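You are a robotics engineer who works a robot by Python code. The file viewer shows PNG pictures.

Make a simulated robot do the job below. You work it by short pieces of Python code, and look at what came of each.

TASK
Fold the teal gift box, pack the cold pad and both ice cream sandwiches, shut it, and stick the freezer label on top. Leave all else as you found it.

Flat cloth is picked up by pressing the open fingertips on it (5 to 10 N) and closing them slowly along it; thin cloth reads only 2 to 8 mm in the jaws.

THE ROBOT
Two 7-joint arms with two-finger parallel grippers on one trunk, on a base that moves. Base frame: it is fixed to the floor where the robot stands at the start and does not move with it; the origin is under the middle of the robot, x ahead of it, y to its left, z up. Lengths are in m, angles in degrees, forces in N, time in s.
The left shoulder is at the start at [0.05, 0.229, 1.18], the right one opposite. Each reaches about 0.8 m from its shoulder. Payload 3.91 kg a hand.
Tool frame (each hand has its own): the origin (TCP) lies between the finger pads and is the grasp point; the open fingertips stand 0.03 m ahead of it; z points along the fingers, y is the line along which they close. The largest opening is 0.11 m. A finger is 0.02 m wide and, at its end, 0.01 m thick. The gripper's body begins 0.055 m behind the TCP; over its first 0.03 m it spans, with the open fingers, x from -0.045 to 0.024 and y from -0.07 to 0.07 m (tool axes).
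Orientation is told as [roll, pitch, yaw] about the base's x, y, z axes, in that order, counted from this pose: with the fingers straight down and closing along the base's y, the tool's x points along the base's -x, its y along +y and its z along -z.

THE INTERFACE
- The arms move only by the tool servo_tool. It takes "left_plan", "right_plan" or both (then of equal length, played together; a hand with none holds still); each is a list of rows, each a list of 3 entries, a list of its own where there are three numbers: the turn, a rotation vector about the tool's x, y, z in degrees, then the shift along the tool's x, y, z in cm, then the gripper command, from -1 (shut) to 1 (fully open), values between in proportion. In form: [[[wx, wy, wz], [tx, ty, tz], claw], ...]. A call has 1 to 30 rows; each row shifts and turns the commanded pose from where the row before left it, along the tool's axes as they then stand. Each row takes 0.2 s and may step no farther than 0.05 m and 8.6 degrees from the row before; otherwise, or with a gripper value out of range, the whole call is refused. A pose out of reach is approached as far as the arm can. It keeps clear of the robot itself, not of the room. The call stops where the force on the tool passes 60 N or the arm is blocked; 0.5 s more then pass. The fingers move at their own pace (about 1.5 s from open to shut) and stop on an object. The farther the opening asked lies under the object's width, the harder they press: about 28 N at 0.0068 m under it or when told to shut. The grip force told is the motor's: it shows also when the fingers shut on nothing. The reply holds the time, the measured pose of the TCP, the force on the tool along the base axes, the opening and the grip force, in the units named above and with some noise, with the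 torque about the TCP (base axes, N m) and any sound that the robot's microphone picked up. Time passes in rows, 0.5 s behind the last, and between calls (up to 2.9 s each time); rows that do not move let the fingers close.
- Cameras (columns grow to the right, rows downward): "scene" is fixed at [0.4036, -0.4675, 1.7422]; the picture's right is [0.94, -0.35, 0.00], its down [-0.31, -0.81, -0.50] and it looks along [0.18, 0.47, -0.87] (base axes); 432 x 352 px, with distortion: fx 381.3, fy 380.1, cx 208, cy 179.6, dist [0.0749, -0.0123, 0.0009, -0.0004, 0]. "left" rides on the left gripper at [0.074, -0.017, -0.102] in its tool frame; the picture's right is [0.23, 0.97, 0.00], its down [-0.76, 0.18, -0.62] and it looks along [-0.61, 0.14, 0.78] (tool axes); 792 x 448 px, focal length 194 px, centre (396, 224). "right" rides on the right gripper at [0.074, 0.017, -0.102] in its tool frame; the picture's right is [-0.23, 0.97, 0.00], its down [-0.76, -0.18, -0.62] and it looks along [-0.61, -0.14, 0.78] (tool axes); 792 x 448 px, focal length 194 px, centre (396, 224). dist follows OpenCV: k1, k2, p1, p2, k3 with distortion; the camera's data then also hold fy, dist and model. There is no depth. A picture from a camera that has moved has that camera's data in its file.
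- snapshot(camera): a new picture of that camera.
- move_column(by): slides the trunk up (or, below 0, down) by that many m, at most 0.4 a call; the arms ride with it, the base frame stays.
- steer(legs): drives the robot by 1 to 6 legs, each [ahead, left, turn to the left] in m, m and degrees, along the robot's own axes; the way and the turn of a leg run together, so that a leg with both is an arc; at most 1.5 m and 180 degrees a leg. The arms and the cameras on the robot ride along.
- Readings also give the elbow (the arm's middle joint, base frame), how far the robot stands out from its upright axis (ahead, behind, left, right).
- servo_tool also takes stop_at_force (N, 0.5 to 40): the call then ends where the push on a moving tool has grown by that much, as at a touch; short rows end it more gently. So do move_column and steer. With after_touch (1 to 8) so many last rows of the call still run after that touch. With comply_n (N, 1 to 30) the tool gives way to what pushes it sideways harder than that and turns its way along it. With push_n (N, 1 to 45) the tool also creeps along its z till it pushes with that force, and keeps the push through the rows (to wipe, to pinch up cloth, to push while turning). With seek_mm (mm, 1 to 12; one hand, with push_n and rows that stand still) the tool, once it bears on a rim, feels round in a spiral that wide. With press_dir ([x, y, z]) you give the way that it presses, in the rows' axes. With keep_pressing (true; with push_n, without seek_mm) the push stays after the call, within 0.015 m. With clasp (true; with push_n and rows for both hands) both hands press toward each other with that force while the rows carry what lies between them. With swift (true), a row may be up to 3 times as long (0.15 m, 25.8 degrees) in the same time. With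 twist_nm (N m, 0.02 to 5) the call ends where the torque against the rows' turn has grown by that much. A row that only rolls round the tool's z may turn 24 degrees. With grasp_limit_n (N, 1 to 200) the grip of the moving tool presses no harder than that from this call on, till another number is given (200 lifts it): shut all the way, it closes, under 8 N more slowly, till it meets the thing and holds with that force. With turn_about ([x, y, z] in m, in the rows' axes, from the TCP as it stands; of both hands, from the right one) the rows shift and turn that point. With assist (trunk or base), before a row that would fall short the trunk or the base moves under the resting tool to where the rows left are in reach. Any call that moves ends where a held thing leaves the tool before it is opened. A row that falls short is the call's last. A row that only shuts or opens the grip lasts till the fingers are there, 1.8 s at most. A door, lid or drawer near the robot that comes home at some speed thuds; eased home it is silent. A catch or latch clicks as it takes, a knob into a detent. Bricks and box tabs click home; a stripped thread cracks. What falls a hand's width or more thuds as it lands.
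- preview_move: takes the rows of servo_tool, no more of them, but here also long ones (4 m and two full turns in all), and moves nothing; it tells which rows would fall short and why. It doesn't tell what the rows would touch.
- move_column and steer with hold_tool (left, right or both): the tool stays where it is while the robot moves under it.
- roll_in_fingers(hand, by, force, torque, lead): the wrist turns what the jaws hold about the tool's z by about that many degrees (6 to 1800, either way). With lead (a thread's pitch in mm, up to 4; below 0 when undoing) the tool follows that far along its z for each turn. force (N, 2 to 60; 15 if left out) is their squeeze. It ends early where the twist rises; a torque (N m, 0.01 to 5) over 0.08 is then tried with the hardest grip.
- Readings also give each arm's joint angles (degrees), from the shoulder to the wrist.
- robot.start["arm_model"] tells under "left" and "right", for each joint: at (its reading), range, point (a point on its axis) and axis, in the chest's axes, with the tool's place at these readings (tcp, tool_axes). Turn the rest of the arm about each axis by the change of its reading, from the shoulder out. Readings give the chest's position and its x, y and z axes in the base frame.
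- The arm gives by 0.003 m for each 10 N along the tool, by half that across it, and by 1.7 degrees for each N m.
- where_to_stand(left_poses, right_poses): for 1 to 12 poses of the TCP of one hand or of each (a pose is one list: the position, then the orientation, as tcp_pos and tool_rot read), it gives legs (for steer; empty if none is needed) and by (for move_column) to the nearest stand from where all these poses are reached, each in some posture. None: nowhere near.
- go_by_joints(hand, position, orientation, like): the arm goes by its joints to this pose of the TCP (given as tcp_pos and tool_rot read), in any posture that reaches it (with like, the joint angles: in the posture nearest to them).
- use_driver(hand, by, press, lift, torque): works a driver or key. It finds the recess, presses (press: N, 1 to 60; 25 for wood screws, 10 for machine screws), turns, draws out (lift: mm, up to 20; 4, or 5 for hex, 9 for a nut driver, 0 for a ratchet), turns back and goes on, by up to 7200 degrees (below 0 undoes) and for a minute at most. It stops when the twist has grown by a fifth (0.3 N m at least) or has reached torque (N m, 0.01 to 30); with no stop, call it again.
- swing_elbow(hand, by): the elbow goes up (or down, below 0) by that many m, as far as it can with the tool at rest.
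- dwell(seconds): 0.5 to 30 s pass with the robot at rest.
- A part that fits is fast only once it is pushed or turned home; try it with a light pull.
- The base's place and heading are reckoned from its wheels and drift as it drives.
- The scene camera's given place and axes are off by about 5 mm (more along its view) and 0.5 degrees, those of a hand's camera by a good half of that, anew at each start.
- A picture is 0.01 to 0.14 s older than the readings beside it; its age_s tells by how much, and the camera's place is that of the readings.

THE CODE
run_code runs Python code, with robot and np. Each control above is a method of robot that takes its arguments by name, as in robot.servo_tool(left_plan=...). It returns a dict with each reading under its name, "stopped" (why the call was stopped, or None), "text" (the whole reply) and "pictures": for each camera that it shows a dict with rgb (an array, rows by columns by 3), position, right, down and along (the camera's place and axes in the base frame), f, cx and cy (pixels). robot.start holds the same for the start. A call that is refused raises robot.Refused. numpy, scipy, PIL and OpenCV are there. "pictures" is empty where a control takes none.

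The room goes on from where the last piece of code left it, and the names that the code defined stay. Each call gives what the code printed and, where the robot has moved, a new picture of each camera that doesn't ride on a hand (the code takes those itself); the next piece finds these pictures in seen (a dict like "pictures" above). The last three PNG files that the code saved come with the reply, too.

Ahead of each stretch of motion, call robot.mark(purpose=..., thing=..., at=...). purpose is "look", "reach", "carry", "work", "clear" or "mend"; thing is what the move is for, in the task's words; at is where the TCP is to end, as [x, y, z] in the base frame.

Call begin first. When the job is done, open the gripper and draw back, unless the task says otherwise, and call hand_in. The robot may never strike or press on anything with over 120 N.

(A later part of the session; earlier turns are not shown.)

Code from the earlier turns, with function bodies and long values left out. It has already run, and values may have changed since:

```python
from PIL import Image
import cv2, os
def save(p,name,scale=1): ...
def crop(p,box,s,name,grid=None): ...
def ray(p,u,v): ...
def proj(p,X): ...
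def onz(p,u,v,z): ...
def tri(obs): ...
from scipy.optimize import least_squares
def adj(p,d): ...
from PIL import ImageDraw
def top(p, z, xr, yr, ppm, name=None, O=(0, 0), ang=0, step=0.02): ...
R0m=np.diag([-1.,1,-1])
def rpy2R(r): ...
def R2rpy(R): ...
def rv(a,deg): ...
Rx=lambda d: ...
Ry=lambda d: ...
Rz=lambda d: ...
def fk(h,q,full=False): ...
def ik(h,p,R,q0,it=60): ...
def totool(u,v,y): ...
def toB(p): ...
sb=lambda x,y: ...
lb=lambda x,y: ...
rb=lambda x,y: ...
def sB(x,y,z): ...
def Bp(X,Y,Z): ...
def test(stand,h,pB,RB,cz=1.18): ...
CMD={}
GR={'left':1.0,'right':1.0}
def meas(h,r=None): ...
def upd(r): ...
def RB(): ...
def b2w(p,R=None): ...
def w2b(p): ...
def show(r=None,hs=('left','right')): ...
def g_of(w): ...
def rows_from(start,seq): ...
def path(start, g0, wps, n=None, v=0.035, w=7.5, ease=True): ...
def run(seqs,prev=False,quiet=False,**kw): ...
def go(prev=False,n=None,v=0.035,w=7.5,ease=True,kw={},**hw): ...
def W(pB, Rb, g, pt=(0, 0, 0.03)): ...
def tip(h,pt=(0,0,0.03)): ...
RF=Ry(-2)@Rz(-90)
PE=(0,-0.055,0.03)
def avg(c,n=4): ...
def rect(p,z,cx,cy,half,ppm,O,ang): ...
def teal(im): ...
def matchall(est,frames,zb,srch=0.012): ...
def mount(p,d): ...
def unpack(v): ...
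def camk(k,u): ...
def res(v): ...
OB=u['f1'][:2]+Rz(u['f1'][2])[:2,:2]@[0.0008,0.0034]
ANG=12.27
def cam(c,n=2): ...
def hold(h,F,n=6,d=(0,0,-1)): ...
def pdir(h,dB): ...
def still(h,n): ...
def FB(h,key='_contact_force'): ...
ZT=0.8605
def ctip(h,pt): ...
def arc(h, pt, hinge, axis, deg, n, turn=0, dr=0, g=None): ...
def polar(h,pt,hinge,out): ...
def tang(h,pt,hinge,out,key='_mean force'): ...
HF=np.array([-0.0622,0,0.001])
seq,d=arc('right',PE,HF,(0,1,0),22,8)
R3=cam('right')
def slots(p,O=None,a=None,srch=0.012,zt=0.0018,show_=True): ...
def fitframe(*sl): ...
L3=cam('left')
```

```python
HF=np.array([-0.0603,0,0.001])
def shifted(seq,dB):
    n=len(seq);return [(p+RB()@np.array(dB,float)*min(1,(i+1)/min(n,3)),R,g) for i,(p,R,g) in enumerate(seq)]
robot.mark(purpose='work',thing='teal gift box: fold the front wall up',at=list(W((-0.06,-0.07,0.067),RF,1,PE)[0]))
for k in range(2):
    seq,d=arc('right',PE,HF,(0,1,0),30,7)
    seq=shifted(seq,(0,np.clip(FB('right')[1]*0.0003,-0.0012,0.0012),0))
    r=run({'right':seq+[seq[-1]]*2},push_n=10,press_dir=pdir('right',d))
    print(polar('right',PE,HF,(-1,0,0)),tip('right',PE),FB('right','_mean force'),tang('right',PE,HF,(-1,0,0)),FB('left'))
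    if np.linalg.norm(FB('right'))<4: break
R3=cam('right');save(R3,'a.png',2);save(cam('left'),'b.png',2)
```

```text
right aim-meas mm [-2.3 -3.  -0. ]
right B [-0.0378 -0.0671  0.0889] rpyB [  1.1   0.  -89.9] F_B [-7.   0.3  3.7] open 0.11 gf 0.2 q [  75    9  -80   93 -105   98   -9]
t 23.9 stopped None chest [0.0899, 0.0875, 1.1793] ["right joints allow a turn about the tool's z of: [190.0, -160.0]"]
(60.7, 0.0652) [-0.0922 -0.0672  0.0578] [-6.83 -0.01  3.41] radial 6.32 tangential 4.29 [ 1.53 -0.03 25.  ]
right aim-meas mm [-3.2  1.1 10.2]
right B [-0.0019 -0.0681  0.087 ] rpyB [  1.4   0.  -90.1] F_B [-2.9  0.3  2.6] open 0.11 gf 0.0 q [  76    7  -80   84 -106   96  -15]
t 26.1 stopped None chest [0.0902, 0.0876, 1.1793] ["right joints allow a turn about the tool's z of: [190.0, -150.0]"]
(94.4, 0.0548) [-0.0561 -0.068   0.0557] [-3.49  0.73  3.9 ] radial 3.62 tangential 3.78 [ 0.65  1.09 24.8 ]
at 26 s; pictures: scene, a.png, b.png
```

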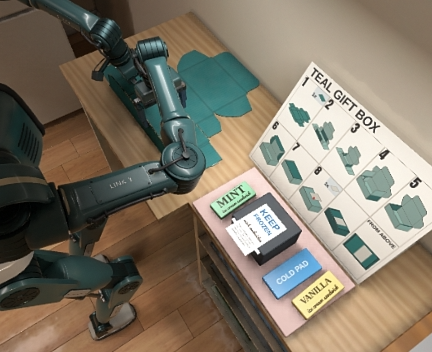

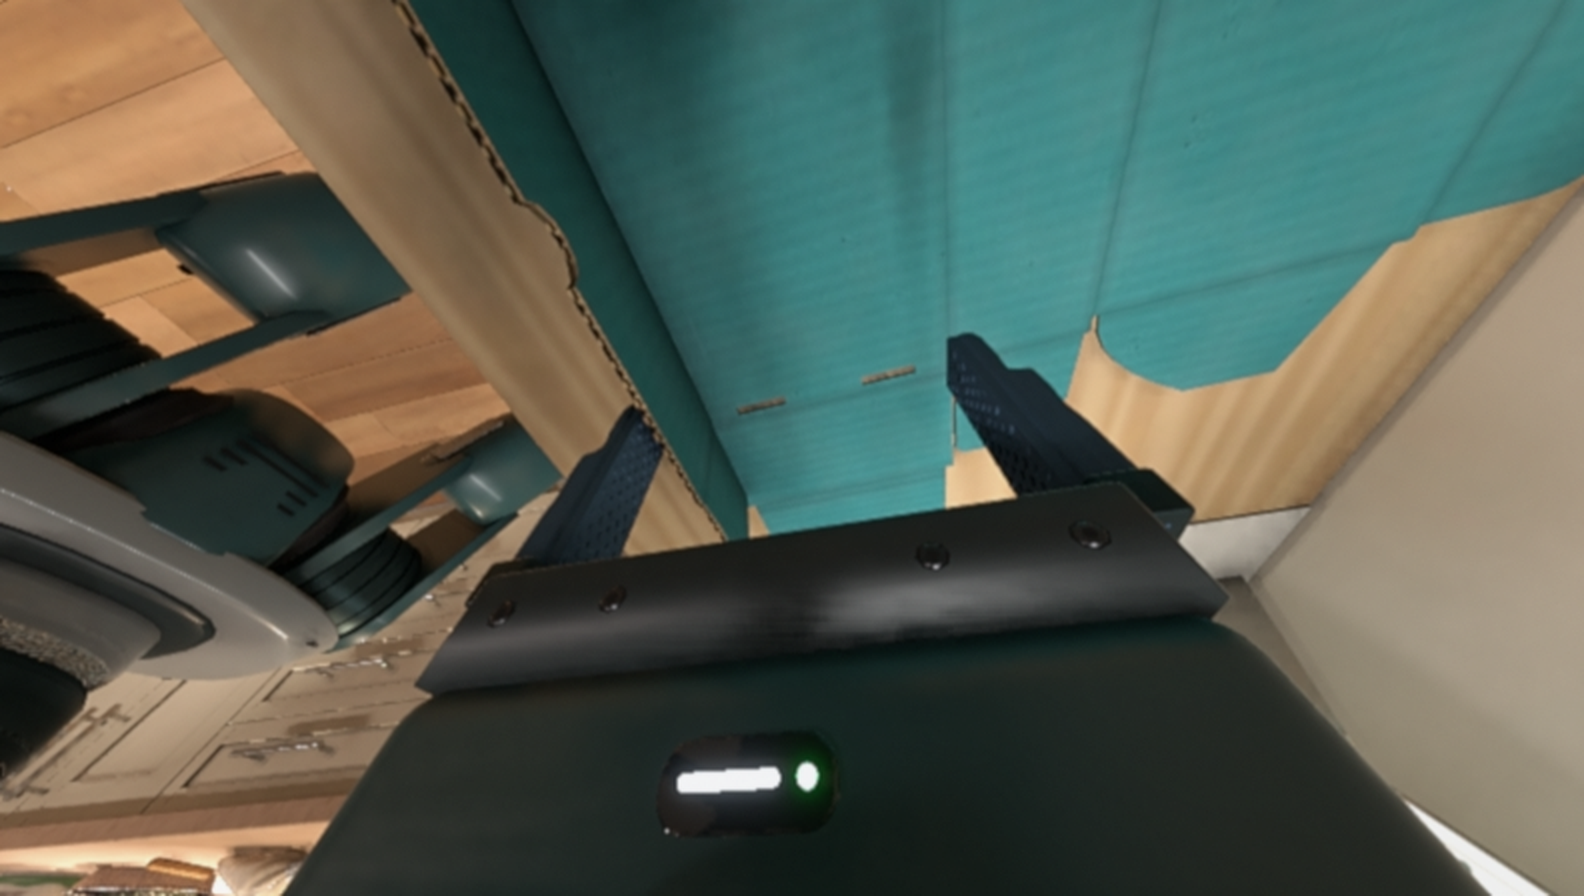

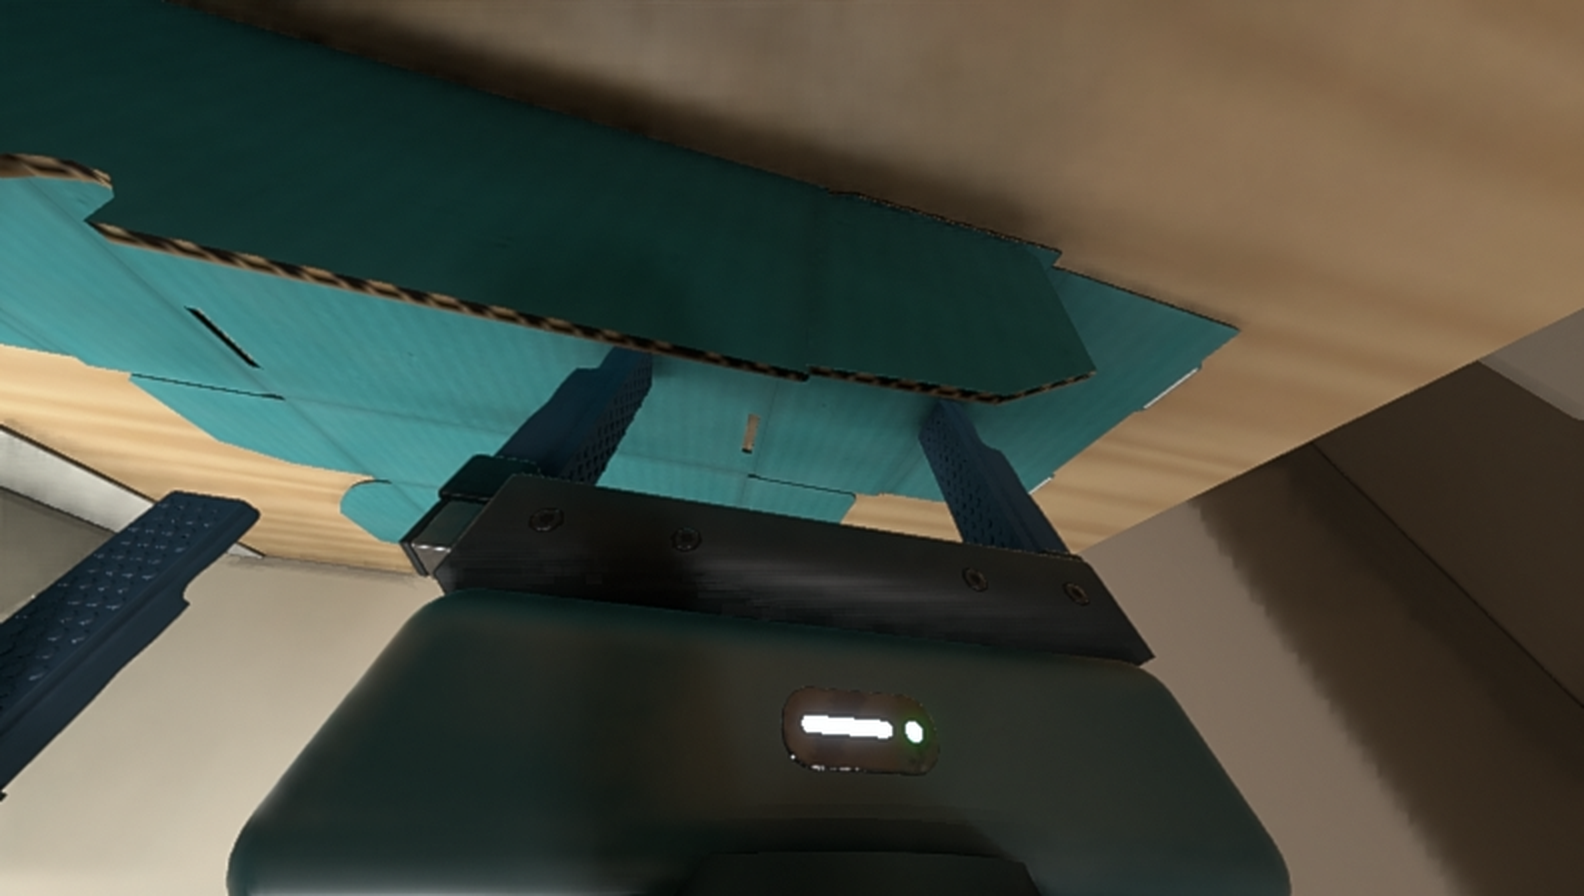

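```python
def settle(h):
    # re-base the aim on what is measured, allowing for the arm's give
    p,R=meas(h);CMD[h]=(p,R)
def pol2(h,pt,hinge,out,th,r,Rb=None,g=None,along=None):
    o=np.array(out,float);a=np.cross(o,[0,0,1]);p0=ctip(h,pt);th=np.radians(th)
    s=(p0-hinge)@a if along is None else along
    return W(hinge+a*s+r*(o*np.cos(th)+[0,0,np.sin(th)]),RB().T@CMD[h][1]@R0m if Rb is None else Rb,GR[h] if g is None else g,pt)
seq=[pol2('right',PE,HF,(-1,0,0),th,0.057) for th in(100,106,111,115,115,115)]
robot.mark(purpose='work',thing='teal gift box: crease the front wall',at=list(seq[-1][0]))
r=run({'right':seq})
print(polar('right',PE,HF,(-1,0,0)),tang('right',PE,HF,(-1,0,0)))
La=cam('left');Ra=cam('right')
settle('right')
seq=[pol2('right',PE,HF,(-1,0,0),th,0.055) for th in(107,97,87,80,80,80)]
r=run({'right':seq})
print(polar('right',PE,HF,(-1,0,0)),tang('right',PE,HF,(-1,0,0)))
L3=cam('left');R3=cam('right');save(R3,'a.png',2);save(L3,'b.png',2);save(La,'c.png',2)
```

```text
right aim-meas mm [-0.8 -1.9  2. ]
right B [ 0.0188 -0.0663  0.082 ] rpyB [  1.7   0.  -90.1] F_B [-3.2  1.9 -0.3] open 0.11 gf 0.0 q [  77    6  -81   79 -106   95  -19]
t 27.4 stopped None chest [0.0903, 0.0878, 1.1793] ["right joints allow a turn about the tool's z of: [200.0, -150.0]"]
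(116.9, 0.0554) radial -1.66 tangential 3.61
right aim-meas mm [-0.9  0.4  0.3]
right B [-0.0148 -0.0666  0.0865] rpyB [  2.1   0.  -90.2] F_B [-1.3  0.4  0.3] open 0.11 gf 0.0 q [  76    8  -81   88 -106   96  -12]
t 28.7 stopped None chest [0.0905, 0.0877, 1.1793] ["right joints allow a turn about the tool's z of: [190.0, -160.0]"]
(81.1, 0.0542) radial -0.05 tangential 0.78
at 29 s; pictures: scene, a.png, b.png, c.png
```

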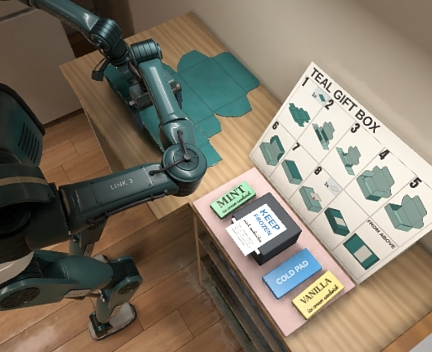

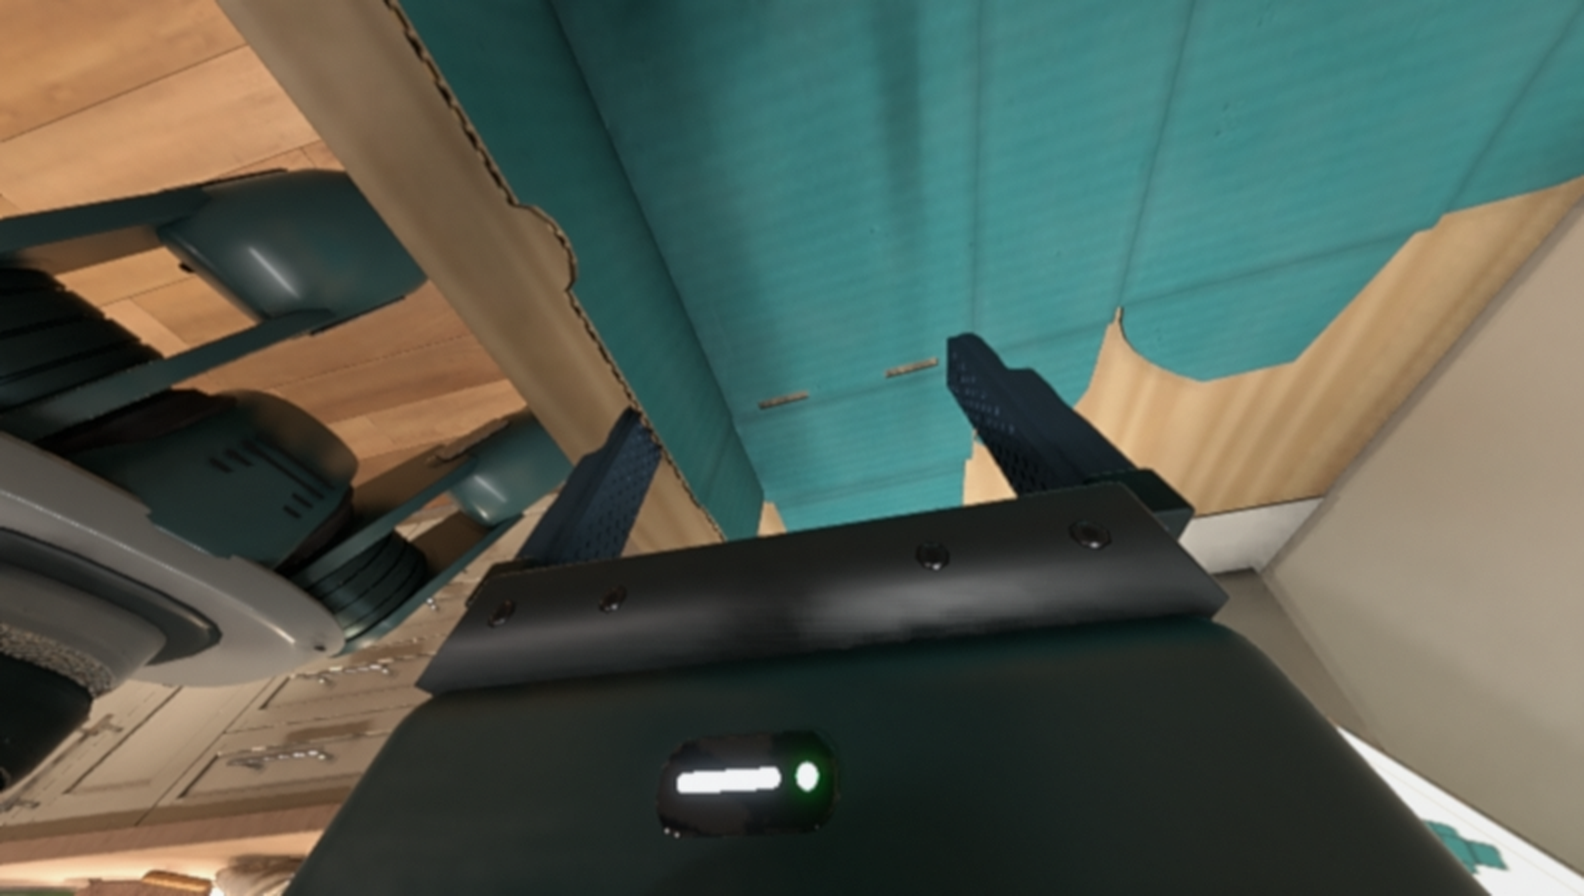

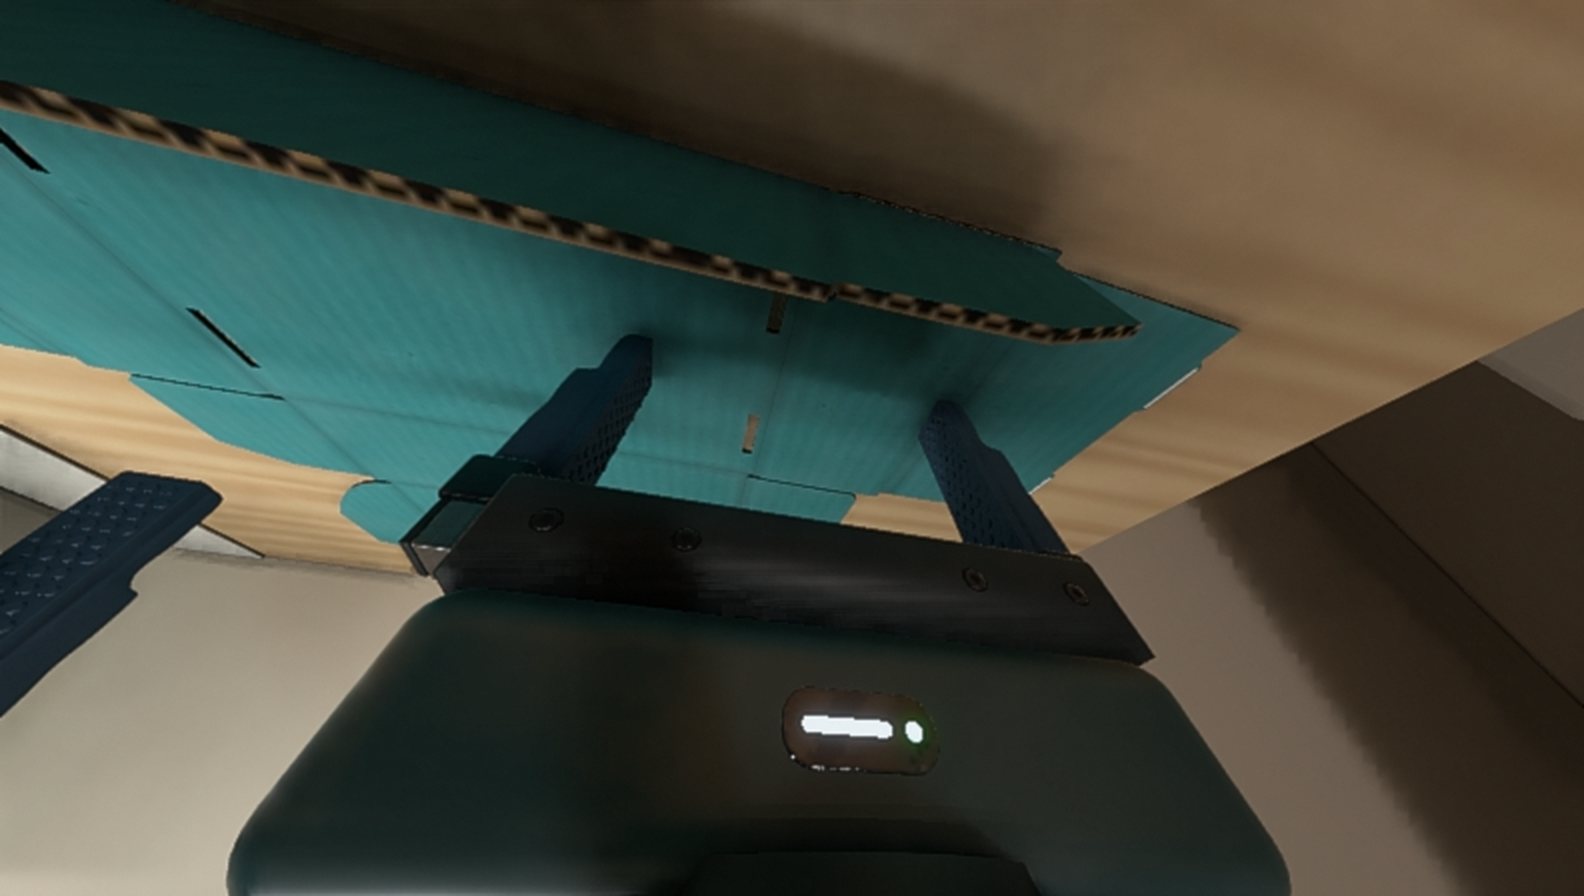

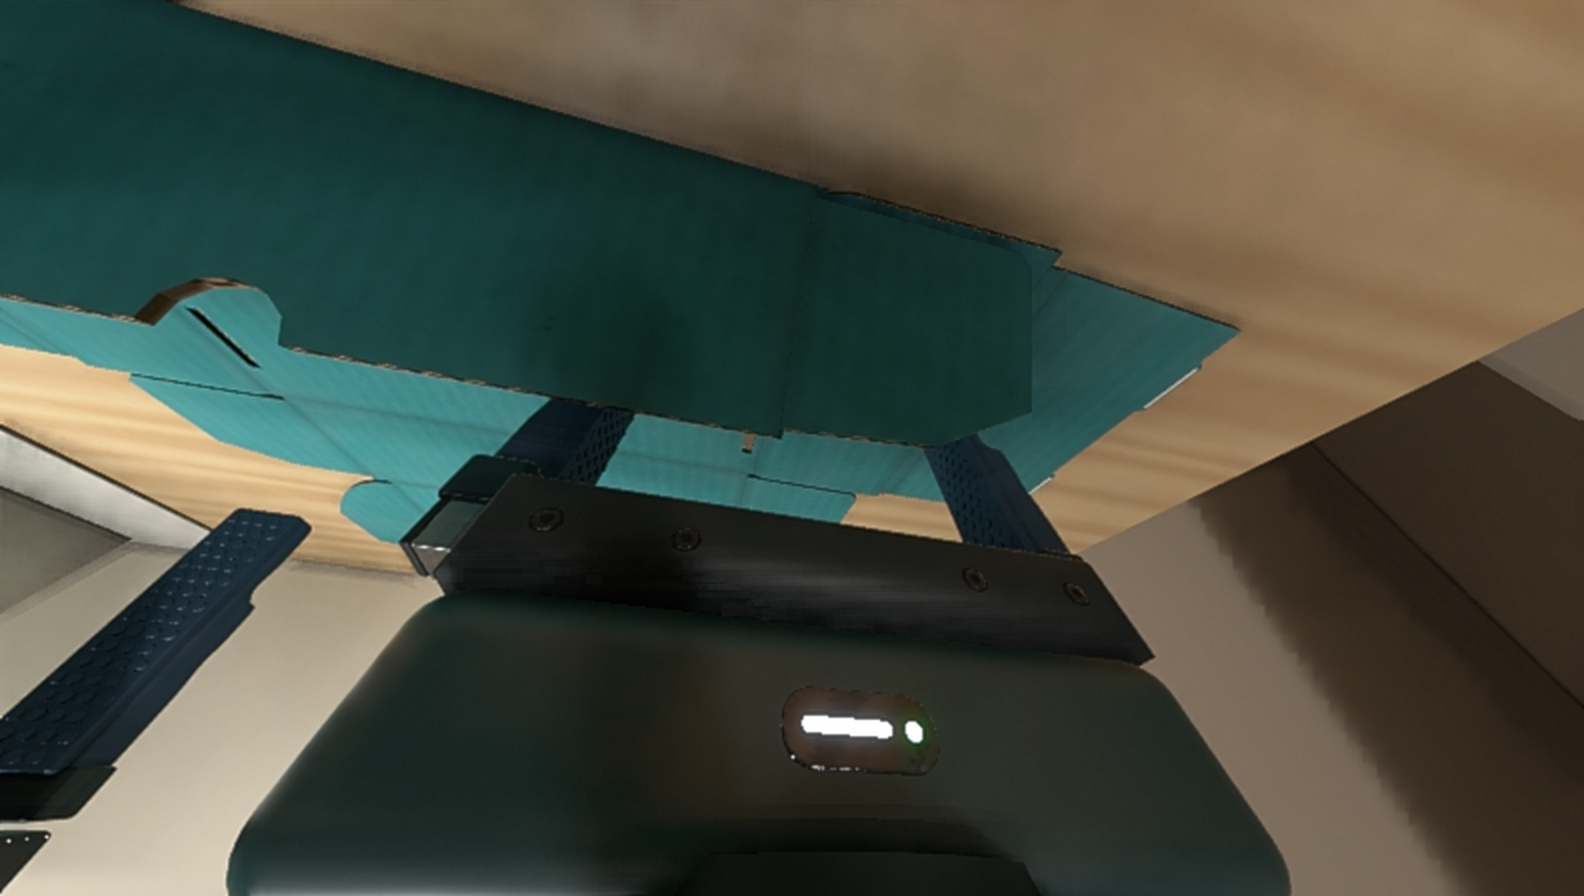

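```python
def edgepix(p,a,b,n=25,half=7):
    pass
CE=(0.0095,0,0.03)
seq,_=arc('left',CE,ctip('left',CE),(0,1,0),0.001,3,turn=11) if False else ([W(ctip('left',CE),Ry(t)@(RB().T@CMD['left'][1]@R0m),1,CE) for t in(4,8,11.5)],0)
robot.mark(purpose='work',thing='teal gift box: hold the base down, make room for the front wall',at=list(seq[-1][0]))
r=run({'left':seq},push_n=20,press_dir=pdir('left',(0.1,0,-1)),keep_pressing=True)
print(tip('left',CE))
settle('right')
seq=[pol2('right',PE,HF,(-1,0,0),th,0.055) for th in(90,102,114,124,132,138,138,138,138)]
robot.mark(purpose='work',thing='teal gift box: crease the front wall',at=list(seq[-1][0]))
r=run({'right':seq})
print(polar('right',PE,HF,(-1,0,0)),tang('right',PE,HF,(-1,0,0)))
La=cam('left');Ra=cam('right')
settle('right')
seq=[pol2('right',PE,HF,(-1,0,0),th,0.055) for th in(130,116,102,88,76,70)]
robot.mark(purpose='clear',thing='teal gift box: front wall',at=list(seq[-1][0]))
r=run({'right':seq})
L3=cam('left');R3=cam('right');save(R3,'a.png',2);save(L3,'b.png',2);save(La,'c.png',2)
```

```text
left aim-meas mm [-1.  -0.3  0. ]
left B [0.0035 0.1169 0.0323] rpyB [ 0.  -1.1  0.8] F_B [ 2.   0.3 19.7] open 0.1098 gf 0.0 q [  83   48  -98  102  -98   77 -124]
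t 29.7 stopped None chest [0.0913, 0.0891, 1.178] ["left joints allow a turn about the tool's z of: [40.0, -300.0]"]
[-0.0054  0.1168  0.0021]
right aim-meas mm [-0.9 -0.5 -1.9]
right B [ 0.0354 -0.0669  0.0716] rpyB [  1.5   0.  -90.2] F_B [-3.6  0.7  2.8] open 0.11 gf 0.0 q [  77    5  -81   74 -106   93  -22]
t 31.6 stopped None chest [0.0909, 0.0891, 1.1781] ["right joints allow a turn about the tool's z of: [210.0, -150.0]"]
(136.6, 0.057) radial -0.26 tangential 5.18
right aim-meas mm [-0.   0.4  1.2]
right B [-0.0249 -0.0673  0.0829] rpyB [  2.1  -0.1 -90.2] F_B [-0.3  0.5 -0.8] open 0.11 gf 0.0 q [  76    9  -82   90 -106   96  -10]
t 33.2 stopped None chest [0.0914, 0.0892, 1.1781] ["right joints allow a turn about the tool's z of: [190.0, -160.0]"]
at 33 s; pictures: scene, a.png, b.png, c.png
```

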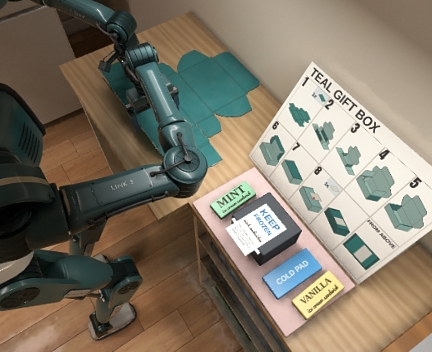

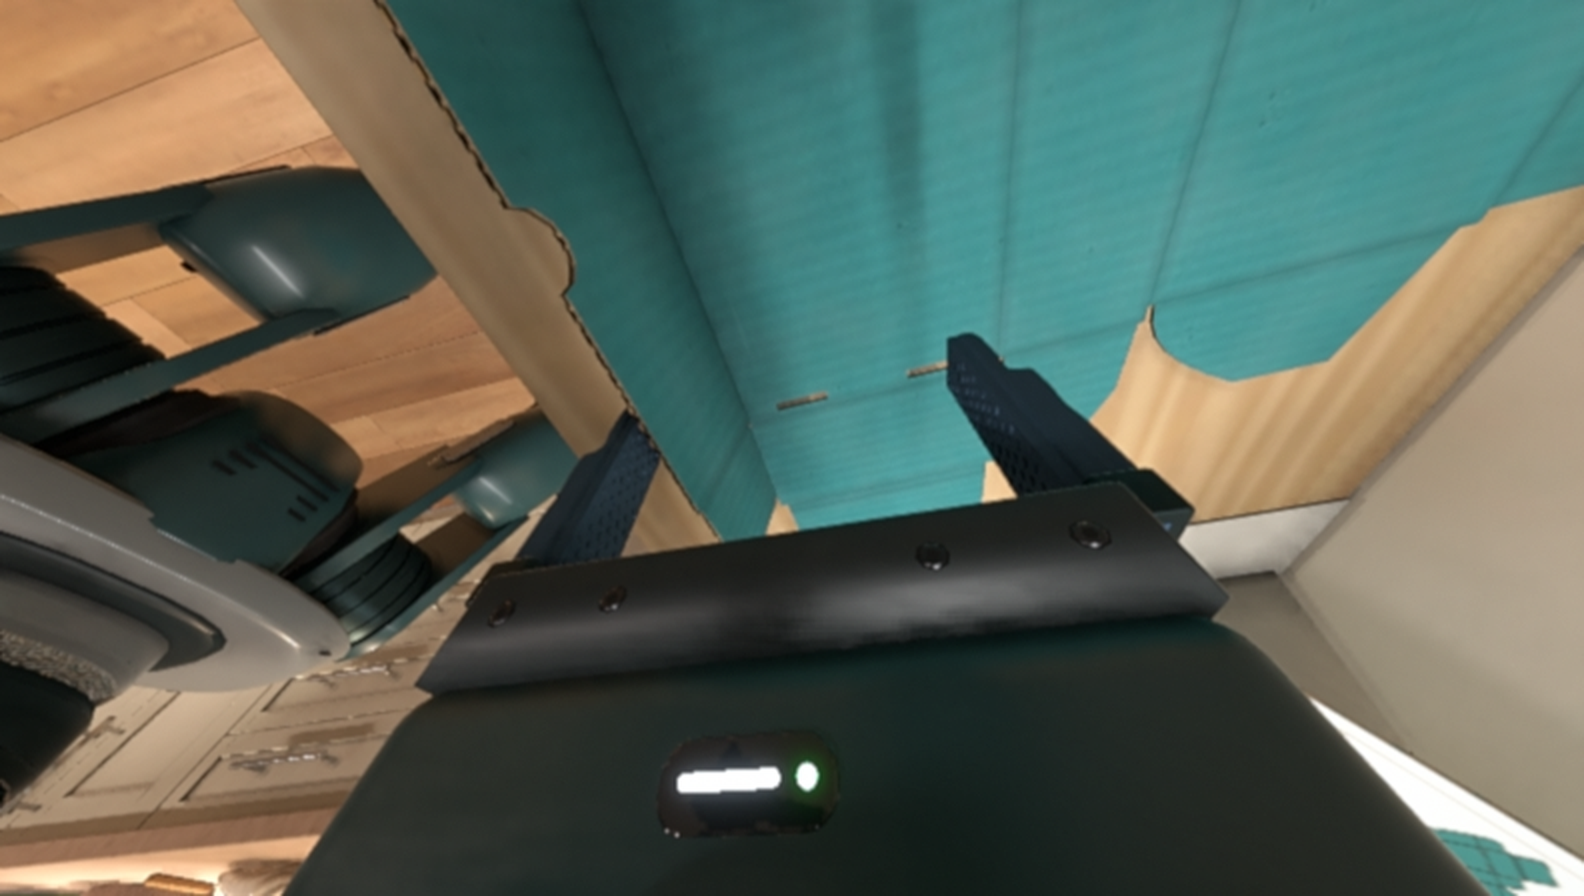

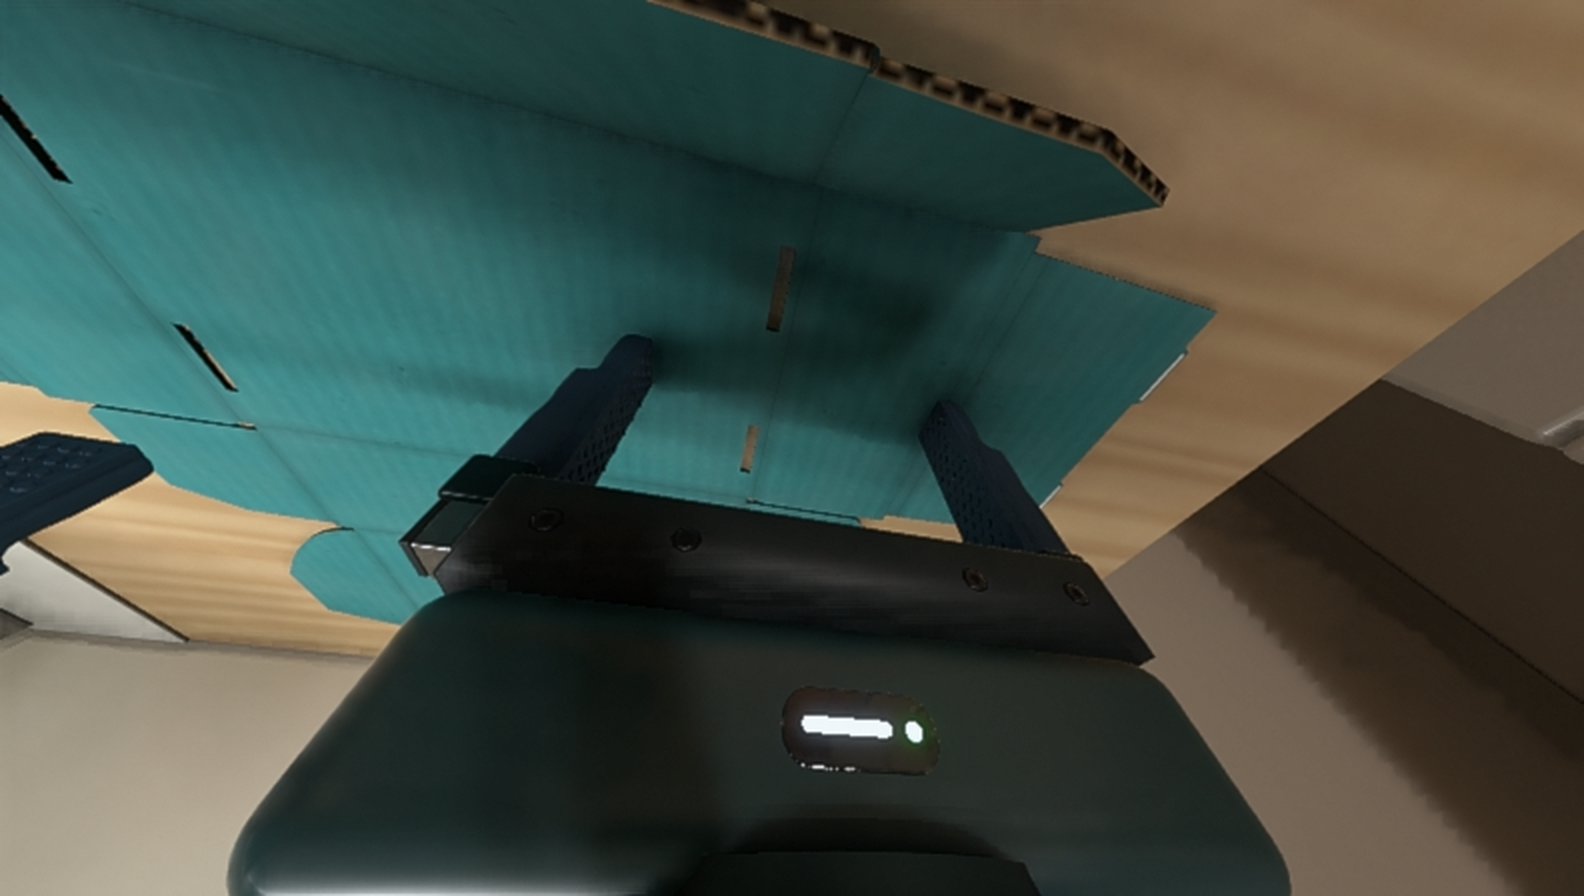

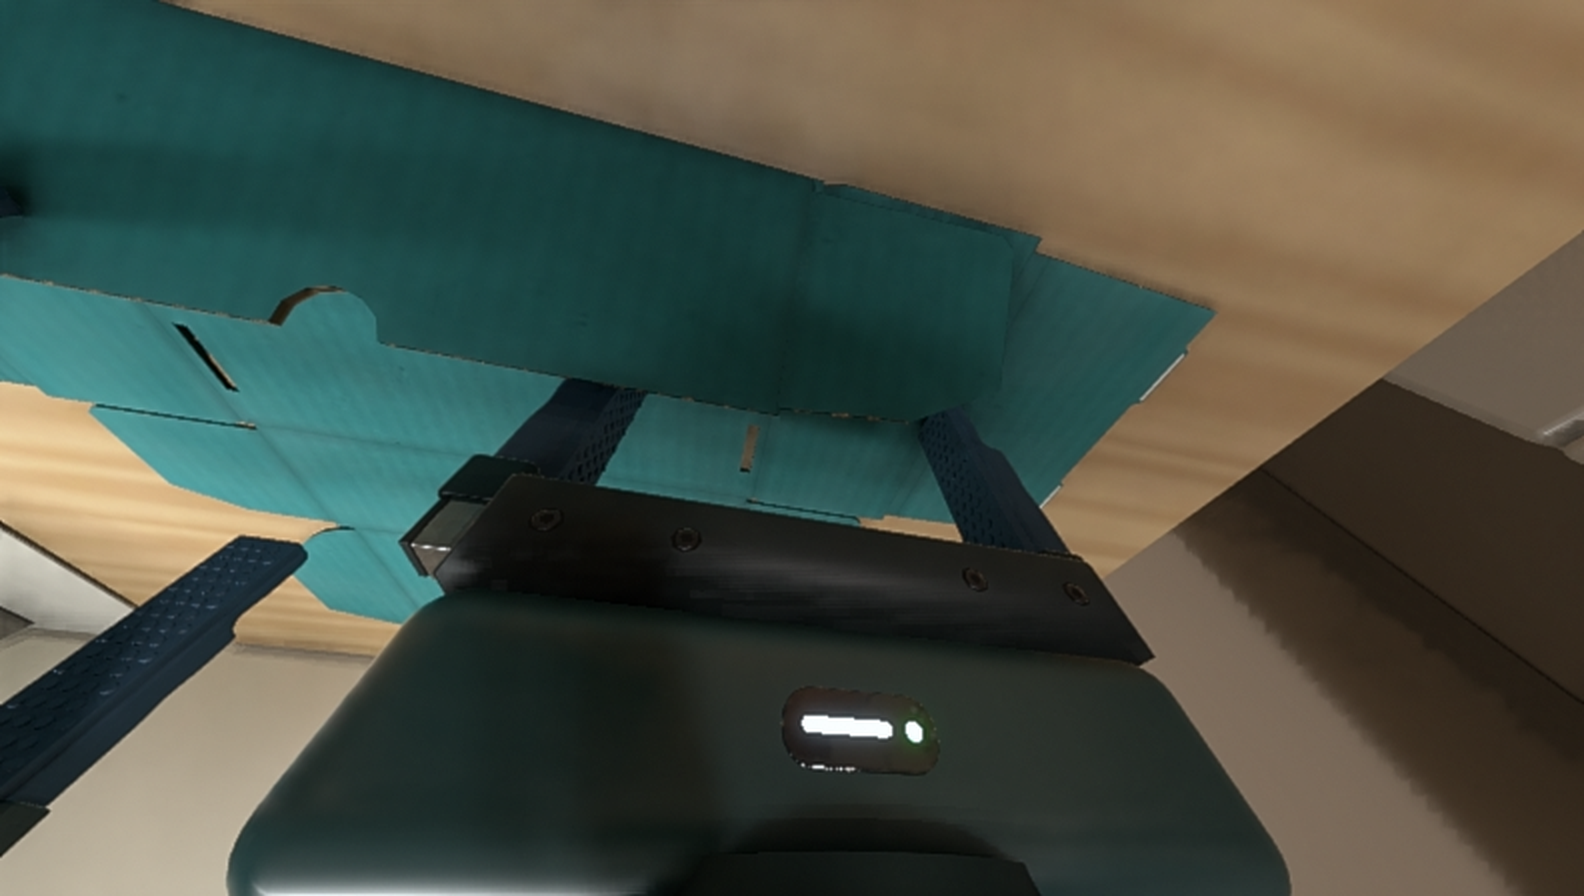

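```python
# box model (box frame); angles in degrees, folds are positive inward
HX=0.0663;HW=0.0677;EY=0.1045;SY=0.108;OW=0.068;SW=0.0065;IW=0.065;LL=0.1295;LY=0.0965;ZH=0.001
def Tm(R=np.eye(3),t=(0,0,0)):
    M=np.eye(4);M[:3,:3]=R;M[:3,3]=t;return M
def model(a):
    a=dict(dict(F=0,B=0,L=0,T=0,eFR=0,eFL=0,eBR=0,eBL=0,oR=0,oL=0,sR=0,sL=0,iR=0,iL=0,fR=0,fL=0),**a);out={}
    def put(n,M,poly): out[n]=np.array([(M@[x,y,0,1])[:3] for x,y in poly]);out['_'+n]=M
    B0=Tm(t=(0,0,ZH));put('base',B0,[(-HX,-SY),(HX,-SY),(HX,SY),(-HX,SY)])
    for sx in(1,-1):
        for sy in(1,-1): put('slot%d%d'%(sx,sy),B0,[(sx*.0213,sy*.099),(sx*.0483,sy*.099),(sx*.0483,sy*.103),(sx*.0213,sy*.103)])
    for n,sx in(('F',-1),('B',1)):
        M=B0@Tm(Ry(-sx*a[n]),(sx*HX,0,0));put(n,M,[(0,-EY),(sx*HW,-EY),(sx*HW,EY),(0,EY)])
        for s,sy in(('R',-1),('L',1)):
            put('e'+n+s,M@Tm(Rx(sy*a['e'+n+s]),(0,sy*EY,0)),[(sx*x,sy*y) for x,y in[(.003,0),(.0655,0),(.063,.0365),(.05,.062),(.006,.062),(.003,.059)]])
    M=out['_B']@Tm(Ry(-a['L']),(HW,0,0));put('L',M,[(0,-LY),(LL,-LY),(LL,LY),(0,LY)])
    put('T',M@Tm(Ry(-a['T']),(LL,0,0)),[(0,-.092),(.045,-.091),(.057,-.085),(.062,-.072),(.062,.072),(.057,.085),(.045,.091),(0,.092)])
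    for s,sy in(('R',-1),('L',1)):
        put('f'+s,M@Tm(Rx(sy*a['f'+s]),(0,sy*LY,0)),[(x,sy*y) for x,y in[(.002,0),(.005,.013),(.013,.026),(.028,.04),(.057,.0595),(.102,.0595),(.122,0)]])
        O=B0@Tm(Rx(sy*a['o'+s]),(0,sy*SY,0));put('o'+s,O,[(-.067,0),(-.067,sy*OW),(.067,sy*OW),(.067,0)])
        S=O@Tm(Rx(sy*a['s'+s]),(0,sy*OW,0));put('s'+s,S,[(-.063,0),(-.063,sy*SW),(.063,sy*SW),(.063,0)])
        put('i'+s,S@Tm(Rx(sy*a['i'+s]),(0,sy*SW,0)),[(x,sy*y) for x,y in[(-.063,0),(-.0605,IW),(-.047,IW),(-.045,IW+.003),(-.024,IW+.003),(-.022,IW),(.022,IW),(.024,IW+.003),(.045,IW+.003),(.047,IW),(.0605,IW),(.063,0)]])
    return out
def Bw(P_): P_=np.atleast_2d(P_);return P_@RB().T+np.r_[OB,ZT]
def overlay(p,a,name,s=2,box=None,only=None,col='red'):
    im=Image.fromarray(p['rgb']);box=box or (0,0,im.width,im.height);im=im.crop(box);im=im.resize((int(im.width*s),int(im.height*s)),Image.BICUBIC);d=ImageDraw.Draw(im)
    for k,P_ in model(a).items():
        if k[0]=='_' or (only and k not in only): continue
        for A_,B_ in zip(P_,np.roll(P_,-1,0)):
            Q=Bw(np.linspace(A_,B_,max(3,int(np.linalg.norm(A_-B_)/0.003))));Q=Q[(Q-p['position'])@p['along']>0.01]
            if len(Q)<1: continue
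            for x,y in (proj(p,Q)-box[:2])*s: d.ellipse([x-1,y-1,x+1,y+1],fill=col)
    im.save(name)
def fita(obs,a,keys,frame=False):
    # obs: (picture, panel, vertex index, u, v)
    global OB,ANG
    O0,A0=OB.copy(),ANG
    def rs(x):
        global OB,ANG
        if frame: OB=O0+x[-3:-1]/1000;ANG=A0+x[-1]
        m=model(dict(a,**dict(zip(keys,x))));return np.concatenate([proj(p,Bw(m[k][i]))[0]-[u_,v_] for p,k,i,u_,v_ in obs])
    s=least_squares(rs,[a.get(k,0) for k in keys]+([0,0,0] if frame else []));rs(s.x)
    print('res px',s.fun.round(1),'frame',s.x[len(keys):]);return dict(a,**{k:round(float(x),1) for k,x in zip(keys,s.x)})
_sl=slots
def slots(p,**k):
    o=_sl(p,show_=False,**k);o={f:x for f,x in o.items() if x[1]<0.995 and np.abs(x[0]-f).max()<0.0115}
    print({k:((1000*(x[0]-k)).round(1).tolist(),x[1]) for k,x in o.items()});return o
OB,ANG=fitframe(slots(L3),slots(R3))
A=fita([(L3,'eFL',3,1165/2,198/2),(L3,'eFL',2,1110/2,140/2)],{'F':70},['F']);print(A)
print(fita([(La,'eFL',3,1002/2,385/2),(La,'eFL',2,925/2,421/2)],{'F':130},['F']))
overlay(L3,A,'a.png');overlay(R3,A,'b.png');crop(R3,(290,170,370,250),10,'c.png',10)
r=upd(robot.dwell(seconds=2));print(FB('right','_mean force') if 'right_mean force' in r else r['text'],tip('right',PE))
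```

```text
{(-0.0348, 0.101): ([2.3, 0.8], 0.94), (0.0348, 0.101): ([1.8, 2.5], 0.94), (0.0348, -0.101): ([8.5, 1.5], 0.95)}
{(-0.0348, -0.101): ([9.0, -1.3], 0.91)}
shift mm [5.4 0.9] turn 1.9
res px [ 1.7  0.4 -3.9 -1.4] frame []
{'F': 73.4}
res px [ 2.8  1.  -3.9 -2.5] frame []
{'F': 129.1}
[-0.42 -0.07 -0.28] [-0.0863 -0.0652  0.0508]
at 35 s; pictures: scene, a.png, b.png, c.png
```

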